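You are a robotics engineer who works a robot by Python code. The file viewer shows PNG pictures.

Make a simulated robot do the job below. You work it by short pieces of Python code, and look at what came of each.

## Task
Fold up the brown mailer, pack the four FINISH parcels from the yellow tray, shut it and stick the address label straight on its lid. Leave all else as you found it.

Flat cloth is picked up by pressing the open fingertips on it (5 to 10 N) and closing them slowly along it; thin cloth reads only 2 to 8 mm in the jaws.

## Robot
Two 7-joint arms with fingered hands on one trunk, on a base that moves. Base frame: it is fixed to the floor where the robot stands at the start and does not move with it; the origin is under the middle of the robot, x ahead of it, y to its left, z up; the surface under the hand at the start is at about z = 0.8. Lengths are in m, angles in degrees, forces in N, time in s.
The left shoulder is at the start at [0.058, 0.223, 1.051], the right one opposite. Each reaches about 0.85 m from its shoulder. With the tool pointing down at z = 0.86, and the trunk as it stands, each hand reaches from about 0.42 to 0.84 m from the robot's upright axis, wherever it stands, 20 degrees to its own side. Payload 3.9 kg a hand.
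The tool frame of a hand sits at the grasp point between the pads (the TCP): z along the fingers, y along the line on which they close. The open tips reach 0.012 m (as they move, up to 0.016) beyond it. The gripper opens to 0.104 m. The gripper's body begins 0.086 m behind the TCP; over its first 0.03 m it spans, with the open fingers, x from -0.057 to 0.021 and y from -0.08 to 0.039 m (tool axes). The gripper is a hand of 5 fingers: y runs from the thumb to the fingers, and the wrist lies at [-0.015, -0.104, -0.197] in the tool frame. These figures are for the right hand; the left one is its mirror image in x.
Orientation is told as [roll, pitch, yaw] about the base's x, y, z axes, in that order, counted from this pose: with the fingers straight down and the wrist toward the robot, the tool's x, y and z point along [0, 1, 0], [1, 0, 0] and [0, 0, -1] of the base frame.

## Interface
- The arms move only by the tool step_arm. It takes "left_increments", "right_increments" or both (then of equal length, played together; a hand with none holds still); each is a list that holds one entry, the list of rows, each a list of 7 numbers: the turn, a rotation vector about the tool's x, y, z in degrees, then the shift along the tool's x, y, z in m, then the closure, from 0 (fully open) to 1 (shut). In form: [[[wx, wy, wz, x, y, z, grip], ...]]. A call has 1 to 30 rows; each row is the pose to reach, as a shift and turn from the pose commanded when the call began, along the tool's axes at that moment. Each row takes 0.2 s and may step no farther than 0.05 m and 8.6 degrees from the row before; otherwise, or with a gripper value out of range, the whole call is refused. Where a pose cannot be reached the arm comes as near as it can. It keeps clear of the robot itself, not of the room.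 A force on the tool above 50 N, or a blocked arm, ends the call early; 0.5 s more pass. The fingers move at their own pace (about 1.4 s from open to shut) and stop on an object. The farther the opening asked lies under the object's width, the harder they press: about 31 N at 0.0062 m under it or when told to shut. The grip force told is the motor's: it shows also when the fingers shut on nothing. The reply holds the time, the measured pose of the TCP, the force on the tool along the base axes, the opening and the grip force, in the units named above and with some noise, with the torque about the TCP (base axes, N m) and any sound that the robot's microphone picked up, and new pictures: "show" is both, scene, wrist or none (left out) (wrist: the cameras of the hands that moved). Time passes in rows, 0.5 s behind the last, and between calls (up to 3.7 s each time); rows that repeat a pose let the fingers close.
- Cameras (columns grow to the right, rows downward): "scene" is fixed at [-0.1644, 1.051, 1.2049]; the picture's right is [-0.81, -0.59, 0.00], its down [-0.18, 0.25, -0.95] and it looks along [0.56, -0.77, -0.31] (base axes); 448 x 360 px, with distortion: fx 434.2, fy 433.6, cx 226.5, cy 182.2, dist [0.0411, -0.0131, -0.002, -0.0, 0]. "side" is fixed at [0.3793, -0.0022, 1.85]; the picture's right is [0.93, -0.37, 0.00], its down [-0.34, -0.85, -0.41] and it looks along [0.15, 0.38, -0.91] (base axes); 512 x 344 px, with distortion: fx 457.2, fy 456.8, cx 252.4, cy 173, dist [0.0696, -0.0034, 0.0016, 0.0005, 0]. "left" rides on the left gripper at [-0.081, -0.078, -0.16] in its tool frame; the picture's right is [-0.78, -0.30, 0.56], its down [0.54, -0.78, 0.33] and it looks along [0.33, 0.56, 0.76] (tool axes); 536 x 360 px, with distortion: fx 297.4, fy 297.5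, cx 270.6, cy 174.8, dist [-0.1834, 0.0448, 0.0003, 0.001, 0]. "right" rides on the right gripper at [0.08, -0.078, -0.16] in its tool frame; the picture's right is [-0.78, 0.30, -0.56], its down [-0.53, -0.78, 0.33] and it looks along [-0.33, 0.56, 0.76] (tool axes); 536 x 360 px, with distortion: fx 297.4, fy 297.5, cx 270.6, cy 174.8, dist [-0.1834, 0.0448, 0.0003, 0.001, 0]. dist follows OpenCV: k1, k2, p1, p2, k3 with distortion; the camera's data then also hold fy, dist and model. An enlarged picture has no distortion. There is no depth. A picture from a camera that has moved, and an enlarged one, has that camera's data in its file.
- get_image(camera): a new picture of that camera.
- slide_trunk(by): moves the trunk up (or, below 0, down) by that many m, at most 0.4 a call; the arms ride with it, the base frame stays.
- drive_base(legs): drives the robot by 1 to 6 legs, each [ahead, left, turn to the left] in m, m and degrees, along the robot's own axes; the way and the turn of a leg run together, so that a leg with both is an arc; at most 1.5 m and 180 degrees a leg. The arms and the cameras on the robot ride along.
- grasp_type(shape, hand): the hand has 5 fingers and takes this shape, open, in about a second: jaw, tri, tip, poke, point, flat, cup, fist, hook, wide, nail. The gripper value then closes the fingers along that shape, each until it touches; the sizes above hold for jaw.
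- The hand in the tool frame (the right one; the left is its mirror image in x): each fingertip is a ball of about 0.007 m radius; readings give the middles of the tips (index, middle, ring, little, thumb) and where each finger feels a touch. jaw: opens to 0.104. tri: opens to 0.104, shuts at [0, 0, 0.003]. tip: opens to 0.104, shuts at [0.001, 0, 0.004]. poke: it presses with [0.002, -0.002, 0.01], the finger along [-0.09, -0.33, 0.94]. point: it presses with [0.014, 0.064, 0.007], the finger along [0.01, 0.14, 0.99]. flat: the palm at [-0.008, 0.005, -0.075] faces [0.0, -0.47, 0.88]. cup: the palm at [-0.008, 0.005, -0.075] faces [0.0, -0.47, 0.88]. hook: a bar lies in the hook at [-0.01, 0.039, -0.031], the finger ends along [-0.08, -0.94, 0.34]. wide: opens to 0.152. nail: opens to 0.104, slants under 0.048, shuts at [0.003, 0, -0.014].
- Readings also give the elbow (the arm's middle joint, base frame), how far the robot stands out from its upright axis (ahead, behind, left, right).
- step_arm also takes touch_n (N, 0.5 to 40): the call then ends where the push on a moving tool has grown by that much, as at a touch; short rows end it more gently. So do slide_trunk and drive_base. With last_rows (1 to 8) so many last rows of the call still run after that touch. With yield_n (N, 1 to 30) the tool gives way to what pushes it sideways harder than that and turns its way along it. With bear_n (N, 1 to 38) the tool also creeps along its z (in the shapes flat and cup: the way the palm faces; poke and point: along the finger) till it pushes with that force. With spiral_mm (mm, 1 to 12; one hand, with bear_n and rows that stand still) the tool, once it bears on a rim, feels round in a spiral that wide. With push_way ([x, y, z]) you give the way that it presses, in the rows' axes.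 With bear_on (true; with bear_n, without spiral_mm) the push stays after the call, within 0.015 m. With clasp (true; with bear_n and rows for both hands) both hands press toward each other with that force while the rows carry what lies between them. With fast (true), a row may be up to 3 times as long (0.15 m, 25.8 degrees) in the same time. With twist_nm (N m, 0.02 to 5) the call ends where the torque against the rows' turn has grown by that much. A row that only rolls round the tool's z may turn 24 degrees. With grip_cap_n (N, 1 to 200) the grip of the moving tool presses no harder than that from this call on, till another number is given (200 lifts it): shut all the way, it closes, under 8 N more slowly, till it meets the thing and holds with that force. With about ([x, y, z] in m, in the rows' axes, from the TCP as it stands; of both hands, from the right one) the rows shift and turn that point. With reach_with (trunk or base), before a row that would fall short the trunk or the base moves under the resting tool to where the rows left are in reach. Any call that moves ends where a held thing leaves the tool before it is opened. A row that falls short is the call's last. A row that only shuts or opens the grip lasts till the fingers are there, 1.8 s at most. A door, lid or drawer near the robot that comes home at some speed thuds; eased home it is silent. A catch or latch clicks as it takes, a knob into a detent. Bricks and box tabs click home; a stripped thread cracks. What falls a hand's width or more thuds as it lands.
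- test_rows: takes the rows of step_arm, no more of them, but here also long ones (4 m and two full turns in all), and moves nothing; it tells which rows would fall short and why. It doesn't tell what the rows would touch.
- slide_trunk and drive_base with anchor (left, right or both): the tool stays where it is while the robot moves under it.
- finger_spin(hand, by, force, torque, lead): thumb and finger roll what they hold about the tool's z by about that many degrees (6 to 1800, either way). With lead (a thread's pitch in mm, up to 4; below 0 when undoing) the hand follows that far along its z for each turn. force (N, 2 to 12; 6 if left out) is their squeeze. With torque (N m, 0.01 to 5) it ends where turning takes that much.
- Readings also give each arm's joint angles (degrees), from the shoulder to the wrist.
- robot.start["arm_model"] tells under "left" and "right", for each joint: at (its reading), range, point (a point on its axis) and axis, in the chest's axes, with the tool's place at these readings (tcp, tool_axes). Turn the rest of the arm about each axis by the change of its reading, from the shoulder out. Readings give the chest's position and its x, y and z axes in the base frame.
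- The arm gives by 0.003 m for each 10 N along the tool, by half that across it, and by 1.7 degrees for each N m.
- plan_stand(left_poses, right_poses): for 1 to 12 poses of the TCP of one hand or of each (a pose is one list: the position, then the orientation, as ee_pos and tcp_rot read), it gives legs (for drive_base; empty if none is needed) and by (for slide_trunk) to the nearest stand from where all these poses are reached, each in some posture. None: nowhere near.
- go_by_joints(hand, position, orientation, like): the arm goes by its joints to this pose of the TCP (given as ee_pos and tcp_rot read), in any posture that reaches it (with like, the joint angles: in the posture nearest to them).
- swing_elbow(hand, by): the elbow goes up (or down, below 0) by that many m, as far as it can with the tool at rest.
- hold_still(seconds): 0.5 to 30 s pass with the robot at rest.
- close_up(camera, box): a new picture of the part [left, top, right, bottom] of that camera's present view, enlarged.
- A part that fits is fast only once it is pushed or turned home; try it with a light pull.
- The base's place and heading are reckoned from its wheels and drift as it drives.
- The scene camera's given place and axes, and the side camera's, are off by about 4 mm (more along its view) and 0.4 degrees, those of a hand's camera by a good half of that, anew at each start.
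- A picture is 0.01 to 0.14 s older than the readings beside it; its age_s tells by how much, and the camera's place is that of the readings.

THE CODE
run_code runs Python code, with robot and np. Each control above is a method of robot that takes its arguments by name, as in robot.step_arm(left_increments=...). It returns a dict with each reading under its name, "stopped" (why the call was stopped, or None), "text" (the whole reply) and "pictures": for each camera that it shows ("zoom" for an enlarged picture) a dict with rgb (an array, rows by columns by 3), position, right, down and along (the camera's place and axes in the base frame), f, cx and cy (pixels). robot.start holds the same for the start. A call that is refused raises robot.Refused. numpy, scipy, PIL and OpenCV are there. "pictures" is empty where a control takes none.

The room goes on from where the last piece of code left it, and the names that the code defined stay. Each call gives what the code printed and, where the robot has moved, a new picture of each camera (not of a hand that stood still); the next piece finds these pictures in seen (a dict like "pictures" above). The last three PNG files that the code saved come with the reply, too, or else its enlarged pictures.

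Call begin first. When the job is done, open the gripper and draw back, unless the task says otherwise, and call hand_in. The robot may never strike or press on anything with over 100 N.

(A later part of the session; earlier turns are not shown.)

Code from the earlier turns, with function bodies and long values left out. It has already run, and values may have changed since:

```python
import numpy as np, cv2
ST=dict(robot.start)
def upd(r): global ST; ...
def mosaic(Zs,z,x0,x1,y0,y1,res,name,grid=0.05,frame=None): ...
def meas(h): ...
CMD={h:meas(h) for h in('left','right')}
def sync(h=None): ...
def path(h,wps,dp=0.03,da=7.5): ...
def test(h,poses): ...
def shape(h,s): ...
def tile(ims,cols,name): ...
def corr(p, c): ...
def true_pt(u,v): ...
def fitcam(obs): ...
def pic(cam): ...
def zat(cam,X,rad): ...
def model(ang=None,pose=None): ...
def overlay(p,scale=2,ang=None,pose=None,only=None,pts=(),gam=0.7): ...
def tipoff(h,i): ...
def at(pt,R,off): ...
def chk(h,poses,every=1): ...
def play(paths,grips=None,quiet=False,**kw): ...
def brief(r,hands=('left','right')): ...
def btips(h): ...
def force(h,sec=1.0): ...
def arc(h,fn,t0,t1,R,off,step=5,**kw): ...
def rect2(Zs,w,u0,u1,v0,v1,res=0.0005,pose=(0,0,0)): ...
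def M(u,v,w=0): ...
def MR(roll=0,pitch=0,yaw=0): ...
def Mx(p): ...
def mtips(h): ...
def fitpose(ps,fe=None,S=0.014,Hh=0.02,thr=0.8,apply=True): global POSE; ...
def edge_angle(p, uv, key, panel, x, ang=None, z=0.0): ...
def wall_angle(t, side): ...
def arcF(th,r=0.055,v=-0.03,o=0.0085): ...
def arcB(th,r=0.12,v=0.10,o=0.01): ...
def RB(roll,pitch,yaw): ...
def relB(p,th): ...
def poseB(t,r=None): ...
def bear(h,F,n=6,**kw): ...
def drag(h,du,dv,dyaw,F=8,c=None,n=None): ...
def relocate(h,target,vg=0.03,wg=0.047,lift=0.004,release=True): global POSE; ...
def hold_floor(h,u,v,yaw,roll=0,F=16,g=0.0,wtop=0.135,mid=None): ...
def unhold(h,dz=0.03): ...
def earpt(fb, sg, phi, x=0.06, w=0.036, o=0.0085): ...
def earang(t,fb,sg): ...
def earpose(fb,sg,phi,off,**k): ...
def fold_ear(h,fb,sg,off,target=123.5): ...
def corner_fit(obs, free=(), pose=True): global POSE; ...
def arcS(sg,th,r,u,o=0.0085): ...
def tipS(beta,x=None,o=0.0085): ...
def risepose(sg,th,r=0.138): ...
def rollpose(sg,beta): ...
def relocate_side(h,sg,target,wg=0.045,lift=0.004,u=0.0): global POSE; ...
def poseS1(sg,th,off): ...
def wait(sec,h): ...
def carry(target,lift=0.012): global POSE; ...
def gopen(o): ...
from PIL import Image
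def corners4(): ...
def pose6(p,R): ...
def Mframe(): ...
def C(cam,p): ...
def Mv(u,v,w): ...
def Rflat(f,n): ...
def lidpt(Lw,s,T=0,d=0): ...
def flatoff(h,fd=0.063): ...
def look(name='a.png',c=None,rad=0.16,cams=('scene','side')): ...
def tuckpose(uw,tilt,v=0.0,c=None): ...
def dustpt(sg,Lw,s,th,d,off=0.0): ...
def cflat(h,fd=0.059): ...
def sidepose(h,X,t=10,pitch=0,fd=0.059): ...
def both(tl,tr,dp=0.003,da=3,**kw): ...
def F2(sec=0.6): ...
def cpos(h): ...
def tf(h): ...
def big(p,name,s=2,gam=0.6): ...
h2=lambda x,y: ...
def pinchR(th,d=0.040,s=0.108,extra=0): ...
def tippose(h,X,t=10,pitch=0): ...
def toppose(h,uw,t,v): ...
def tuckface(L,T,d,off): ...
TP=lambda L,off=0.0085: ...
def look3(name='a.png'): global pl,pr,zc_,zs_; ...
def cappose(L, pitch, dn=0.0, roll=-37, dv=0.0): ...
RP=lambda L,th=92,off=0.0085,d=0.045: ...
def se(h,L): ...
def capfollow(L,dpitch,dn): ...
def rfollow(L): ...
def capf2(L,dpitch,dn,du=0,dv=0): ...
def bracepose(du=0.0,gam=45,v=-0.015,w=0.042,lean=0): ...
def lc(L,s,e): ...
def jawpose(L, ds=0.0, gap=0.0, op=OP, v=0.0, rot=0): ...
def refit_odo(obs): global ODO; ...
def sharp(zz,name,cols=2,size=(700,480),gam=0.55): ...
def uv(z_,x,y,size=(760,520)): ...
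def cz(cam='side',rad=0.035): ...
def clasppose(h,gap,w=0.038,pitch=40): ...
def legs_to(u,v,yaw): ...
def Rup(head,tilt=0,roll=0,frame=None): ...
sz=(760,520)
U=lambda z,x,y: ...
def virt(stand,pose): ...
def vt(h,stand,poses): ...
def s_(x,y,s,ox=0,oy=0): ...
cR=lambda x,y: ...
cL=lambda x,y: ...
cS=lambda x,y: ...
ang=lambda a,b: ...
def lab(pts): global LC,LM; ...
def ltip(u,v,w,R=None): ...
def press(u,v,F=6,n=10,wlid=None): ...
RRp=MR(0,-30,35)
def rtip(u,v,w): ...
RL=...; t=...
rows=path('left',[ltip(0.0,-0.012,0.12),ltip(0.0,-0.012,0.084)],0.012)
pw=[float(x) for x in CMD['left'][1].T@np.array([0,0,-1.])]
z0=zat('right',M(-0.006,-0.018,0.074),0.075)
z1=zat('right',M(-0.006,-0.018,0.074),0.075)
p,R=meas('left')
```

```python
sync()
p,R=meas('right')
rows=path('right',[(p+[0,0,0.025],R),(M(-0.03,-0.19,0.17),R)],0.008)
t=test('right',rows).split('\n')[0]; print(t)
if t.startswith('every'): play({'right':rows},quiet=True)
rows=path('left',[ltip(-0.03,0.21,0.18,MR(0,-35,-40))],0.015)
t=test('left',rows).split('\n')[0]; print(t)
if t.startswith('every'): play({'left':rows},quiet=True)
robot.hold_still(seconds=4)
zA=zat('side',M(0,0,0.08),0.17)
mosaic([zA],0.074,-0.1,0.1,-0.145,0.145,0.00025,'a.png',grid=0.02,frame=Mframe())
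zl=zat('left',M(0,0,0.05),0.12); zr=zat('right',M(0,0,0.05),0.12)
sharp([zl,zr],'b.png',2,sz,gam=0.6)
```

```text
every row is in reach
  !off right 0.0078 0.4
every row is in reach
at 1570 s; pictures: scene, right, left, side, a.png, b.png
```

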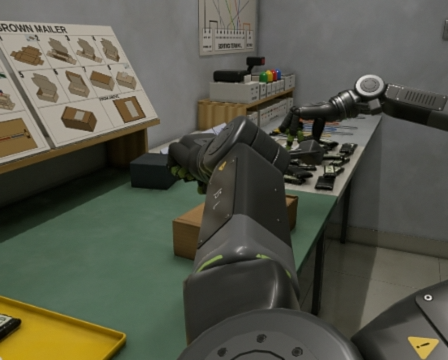

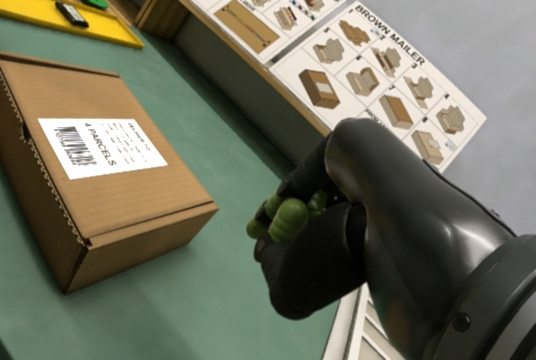

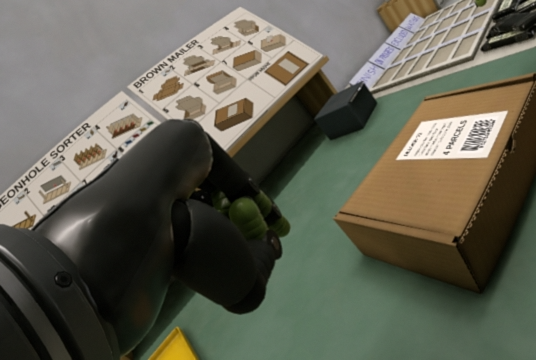

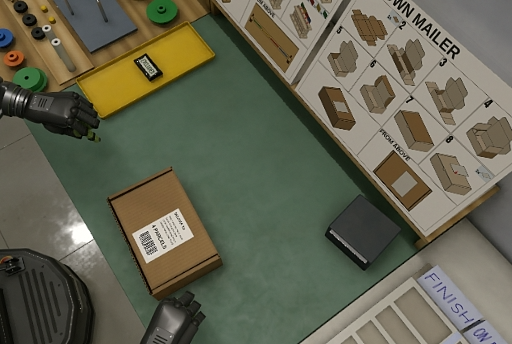

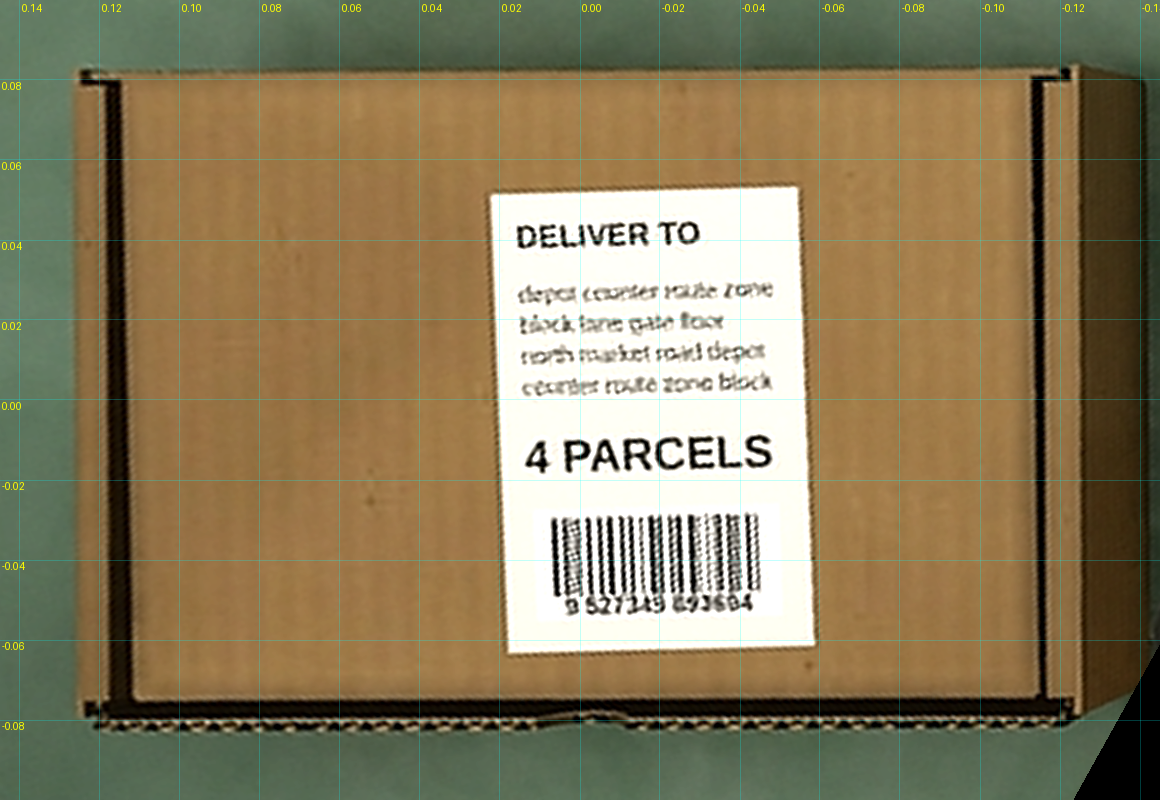

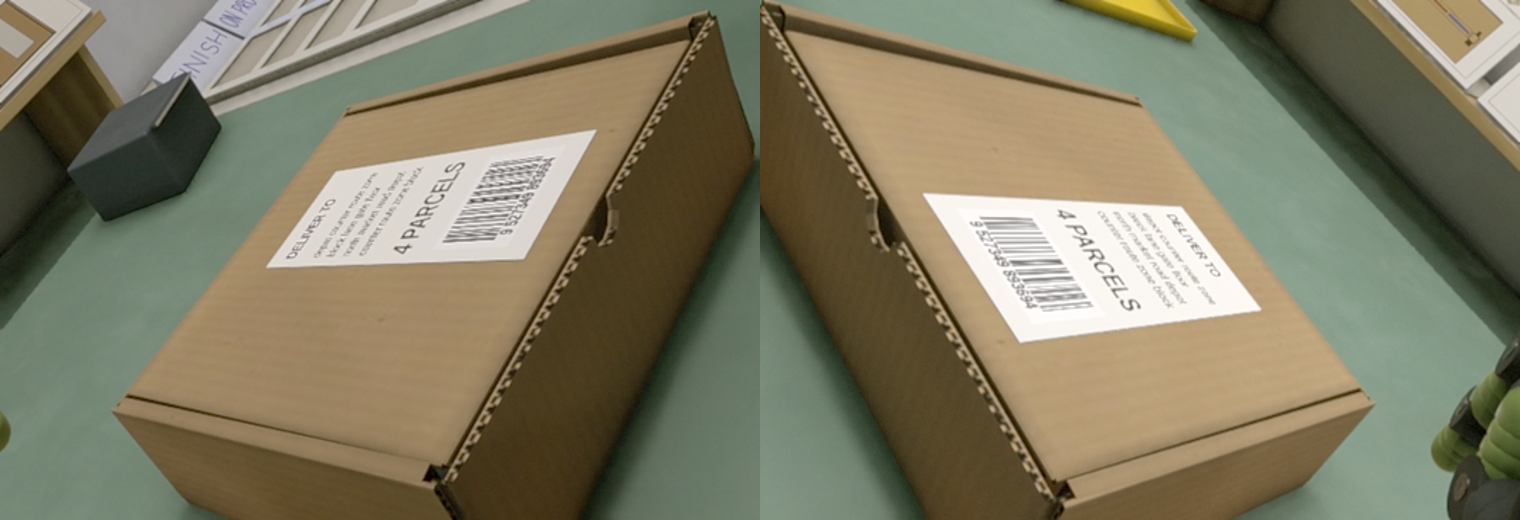

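```python
sync()
pl_=path('left',[(M(-0.08,0.27,0.27),MR(0,-25,-20))],0.02); pr_=path('right',[(M(-0.08,-0.2,0.27),MR(0,-30,20))],0.02)
ok=[test('left',pl_).split('\n')[0],test('right',pr_).split('\n')[0]]; print(ok)
if all(t.startswith('every') for t in ok):
    play({'left':pl_,'right':pr_})
    shape('left','jaw'); shape('right','jaw')
    r=upd(robot.drive_base(legs=[[-0.08,-0.12,0]])); sync(); print(r['stopped'],ST['robot x, y, heading'],ST['left_opening'],ST['right_opening'])
robot.hold_still(seconds=10)
s0=robot.start['pictures']; ps=pic('scene'); pd=pic('side')
up=lambda a,s: Image.fromarray(((a/255.)**0.75*255).astype('uint8')).resize((int(a.shape[1]*s),int(a.shape[0]*s)),Image.LANCZOS)
tile([up(s0['side']['rgb'],1.5),up(pd['rgb'],1.5),up(s0['scene']['rgb'],1.45),up(ps['rgb'],1.45)],2,'a.png')
```

```text
['every row is in reach', 'every row is in reach']
t=1571.9 stop=None
  left: box=[-0.0475, 0.275, 0.2696] rpy=[-0.2, -24.9, -21.2] F=[0.1, 0.1, -1.2] open=0.0 gf=0.1 q=[79, 44, -59, 122, 39, -78, 56]
  right: box=[-0.0547, -0.1961, 0.2706] rpy=[0.4, -30.0, 19.0] F=[0.1, -0.0, -0.4] open=0.0001 gf=0.0 q=[67, 71, -47, 94, 93, -42, -10]
None [-0.4108, 0.3656, 0.3] 0.0975 0.0982
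at 1586 s; pictures: scene, right, left, side, a.png
```

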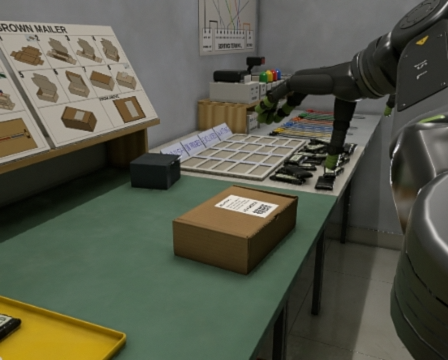

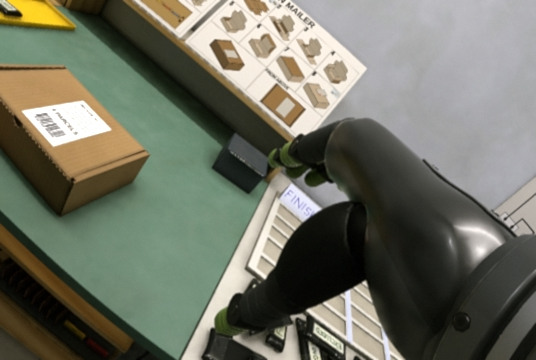

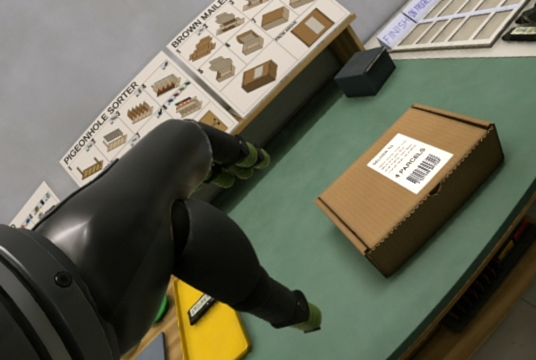

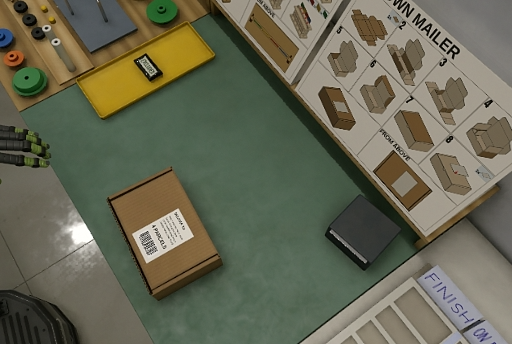

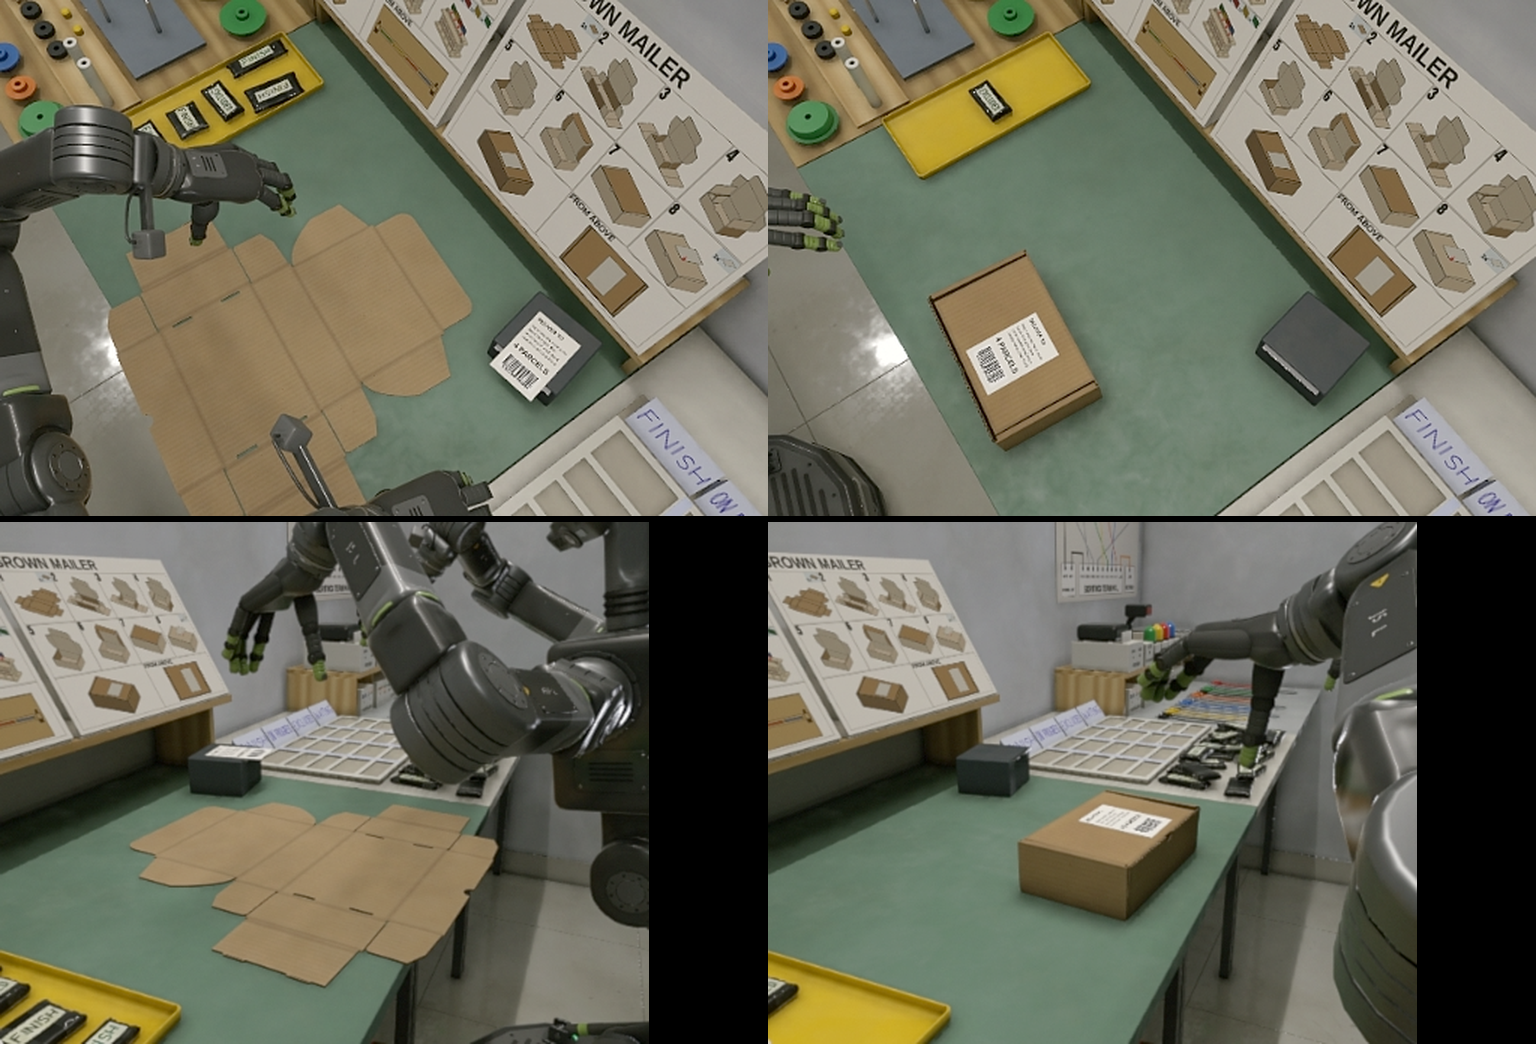

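Request:
hand_in()

```text
Handed in.
```

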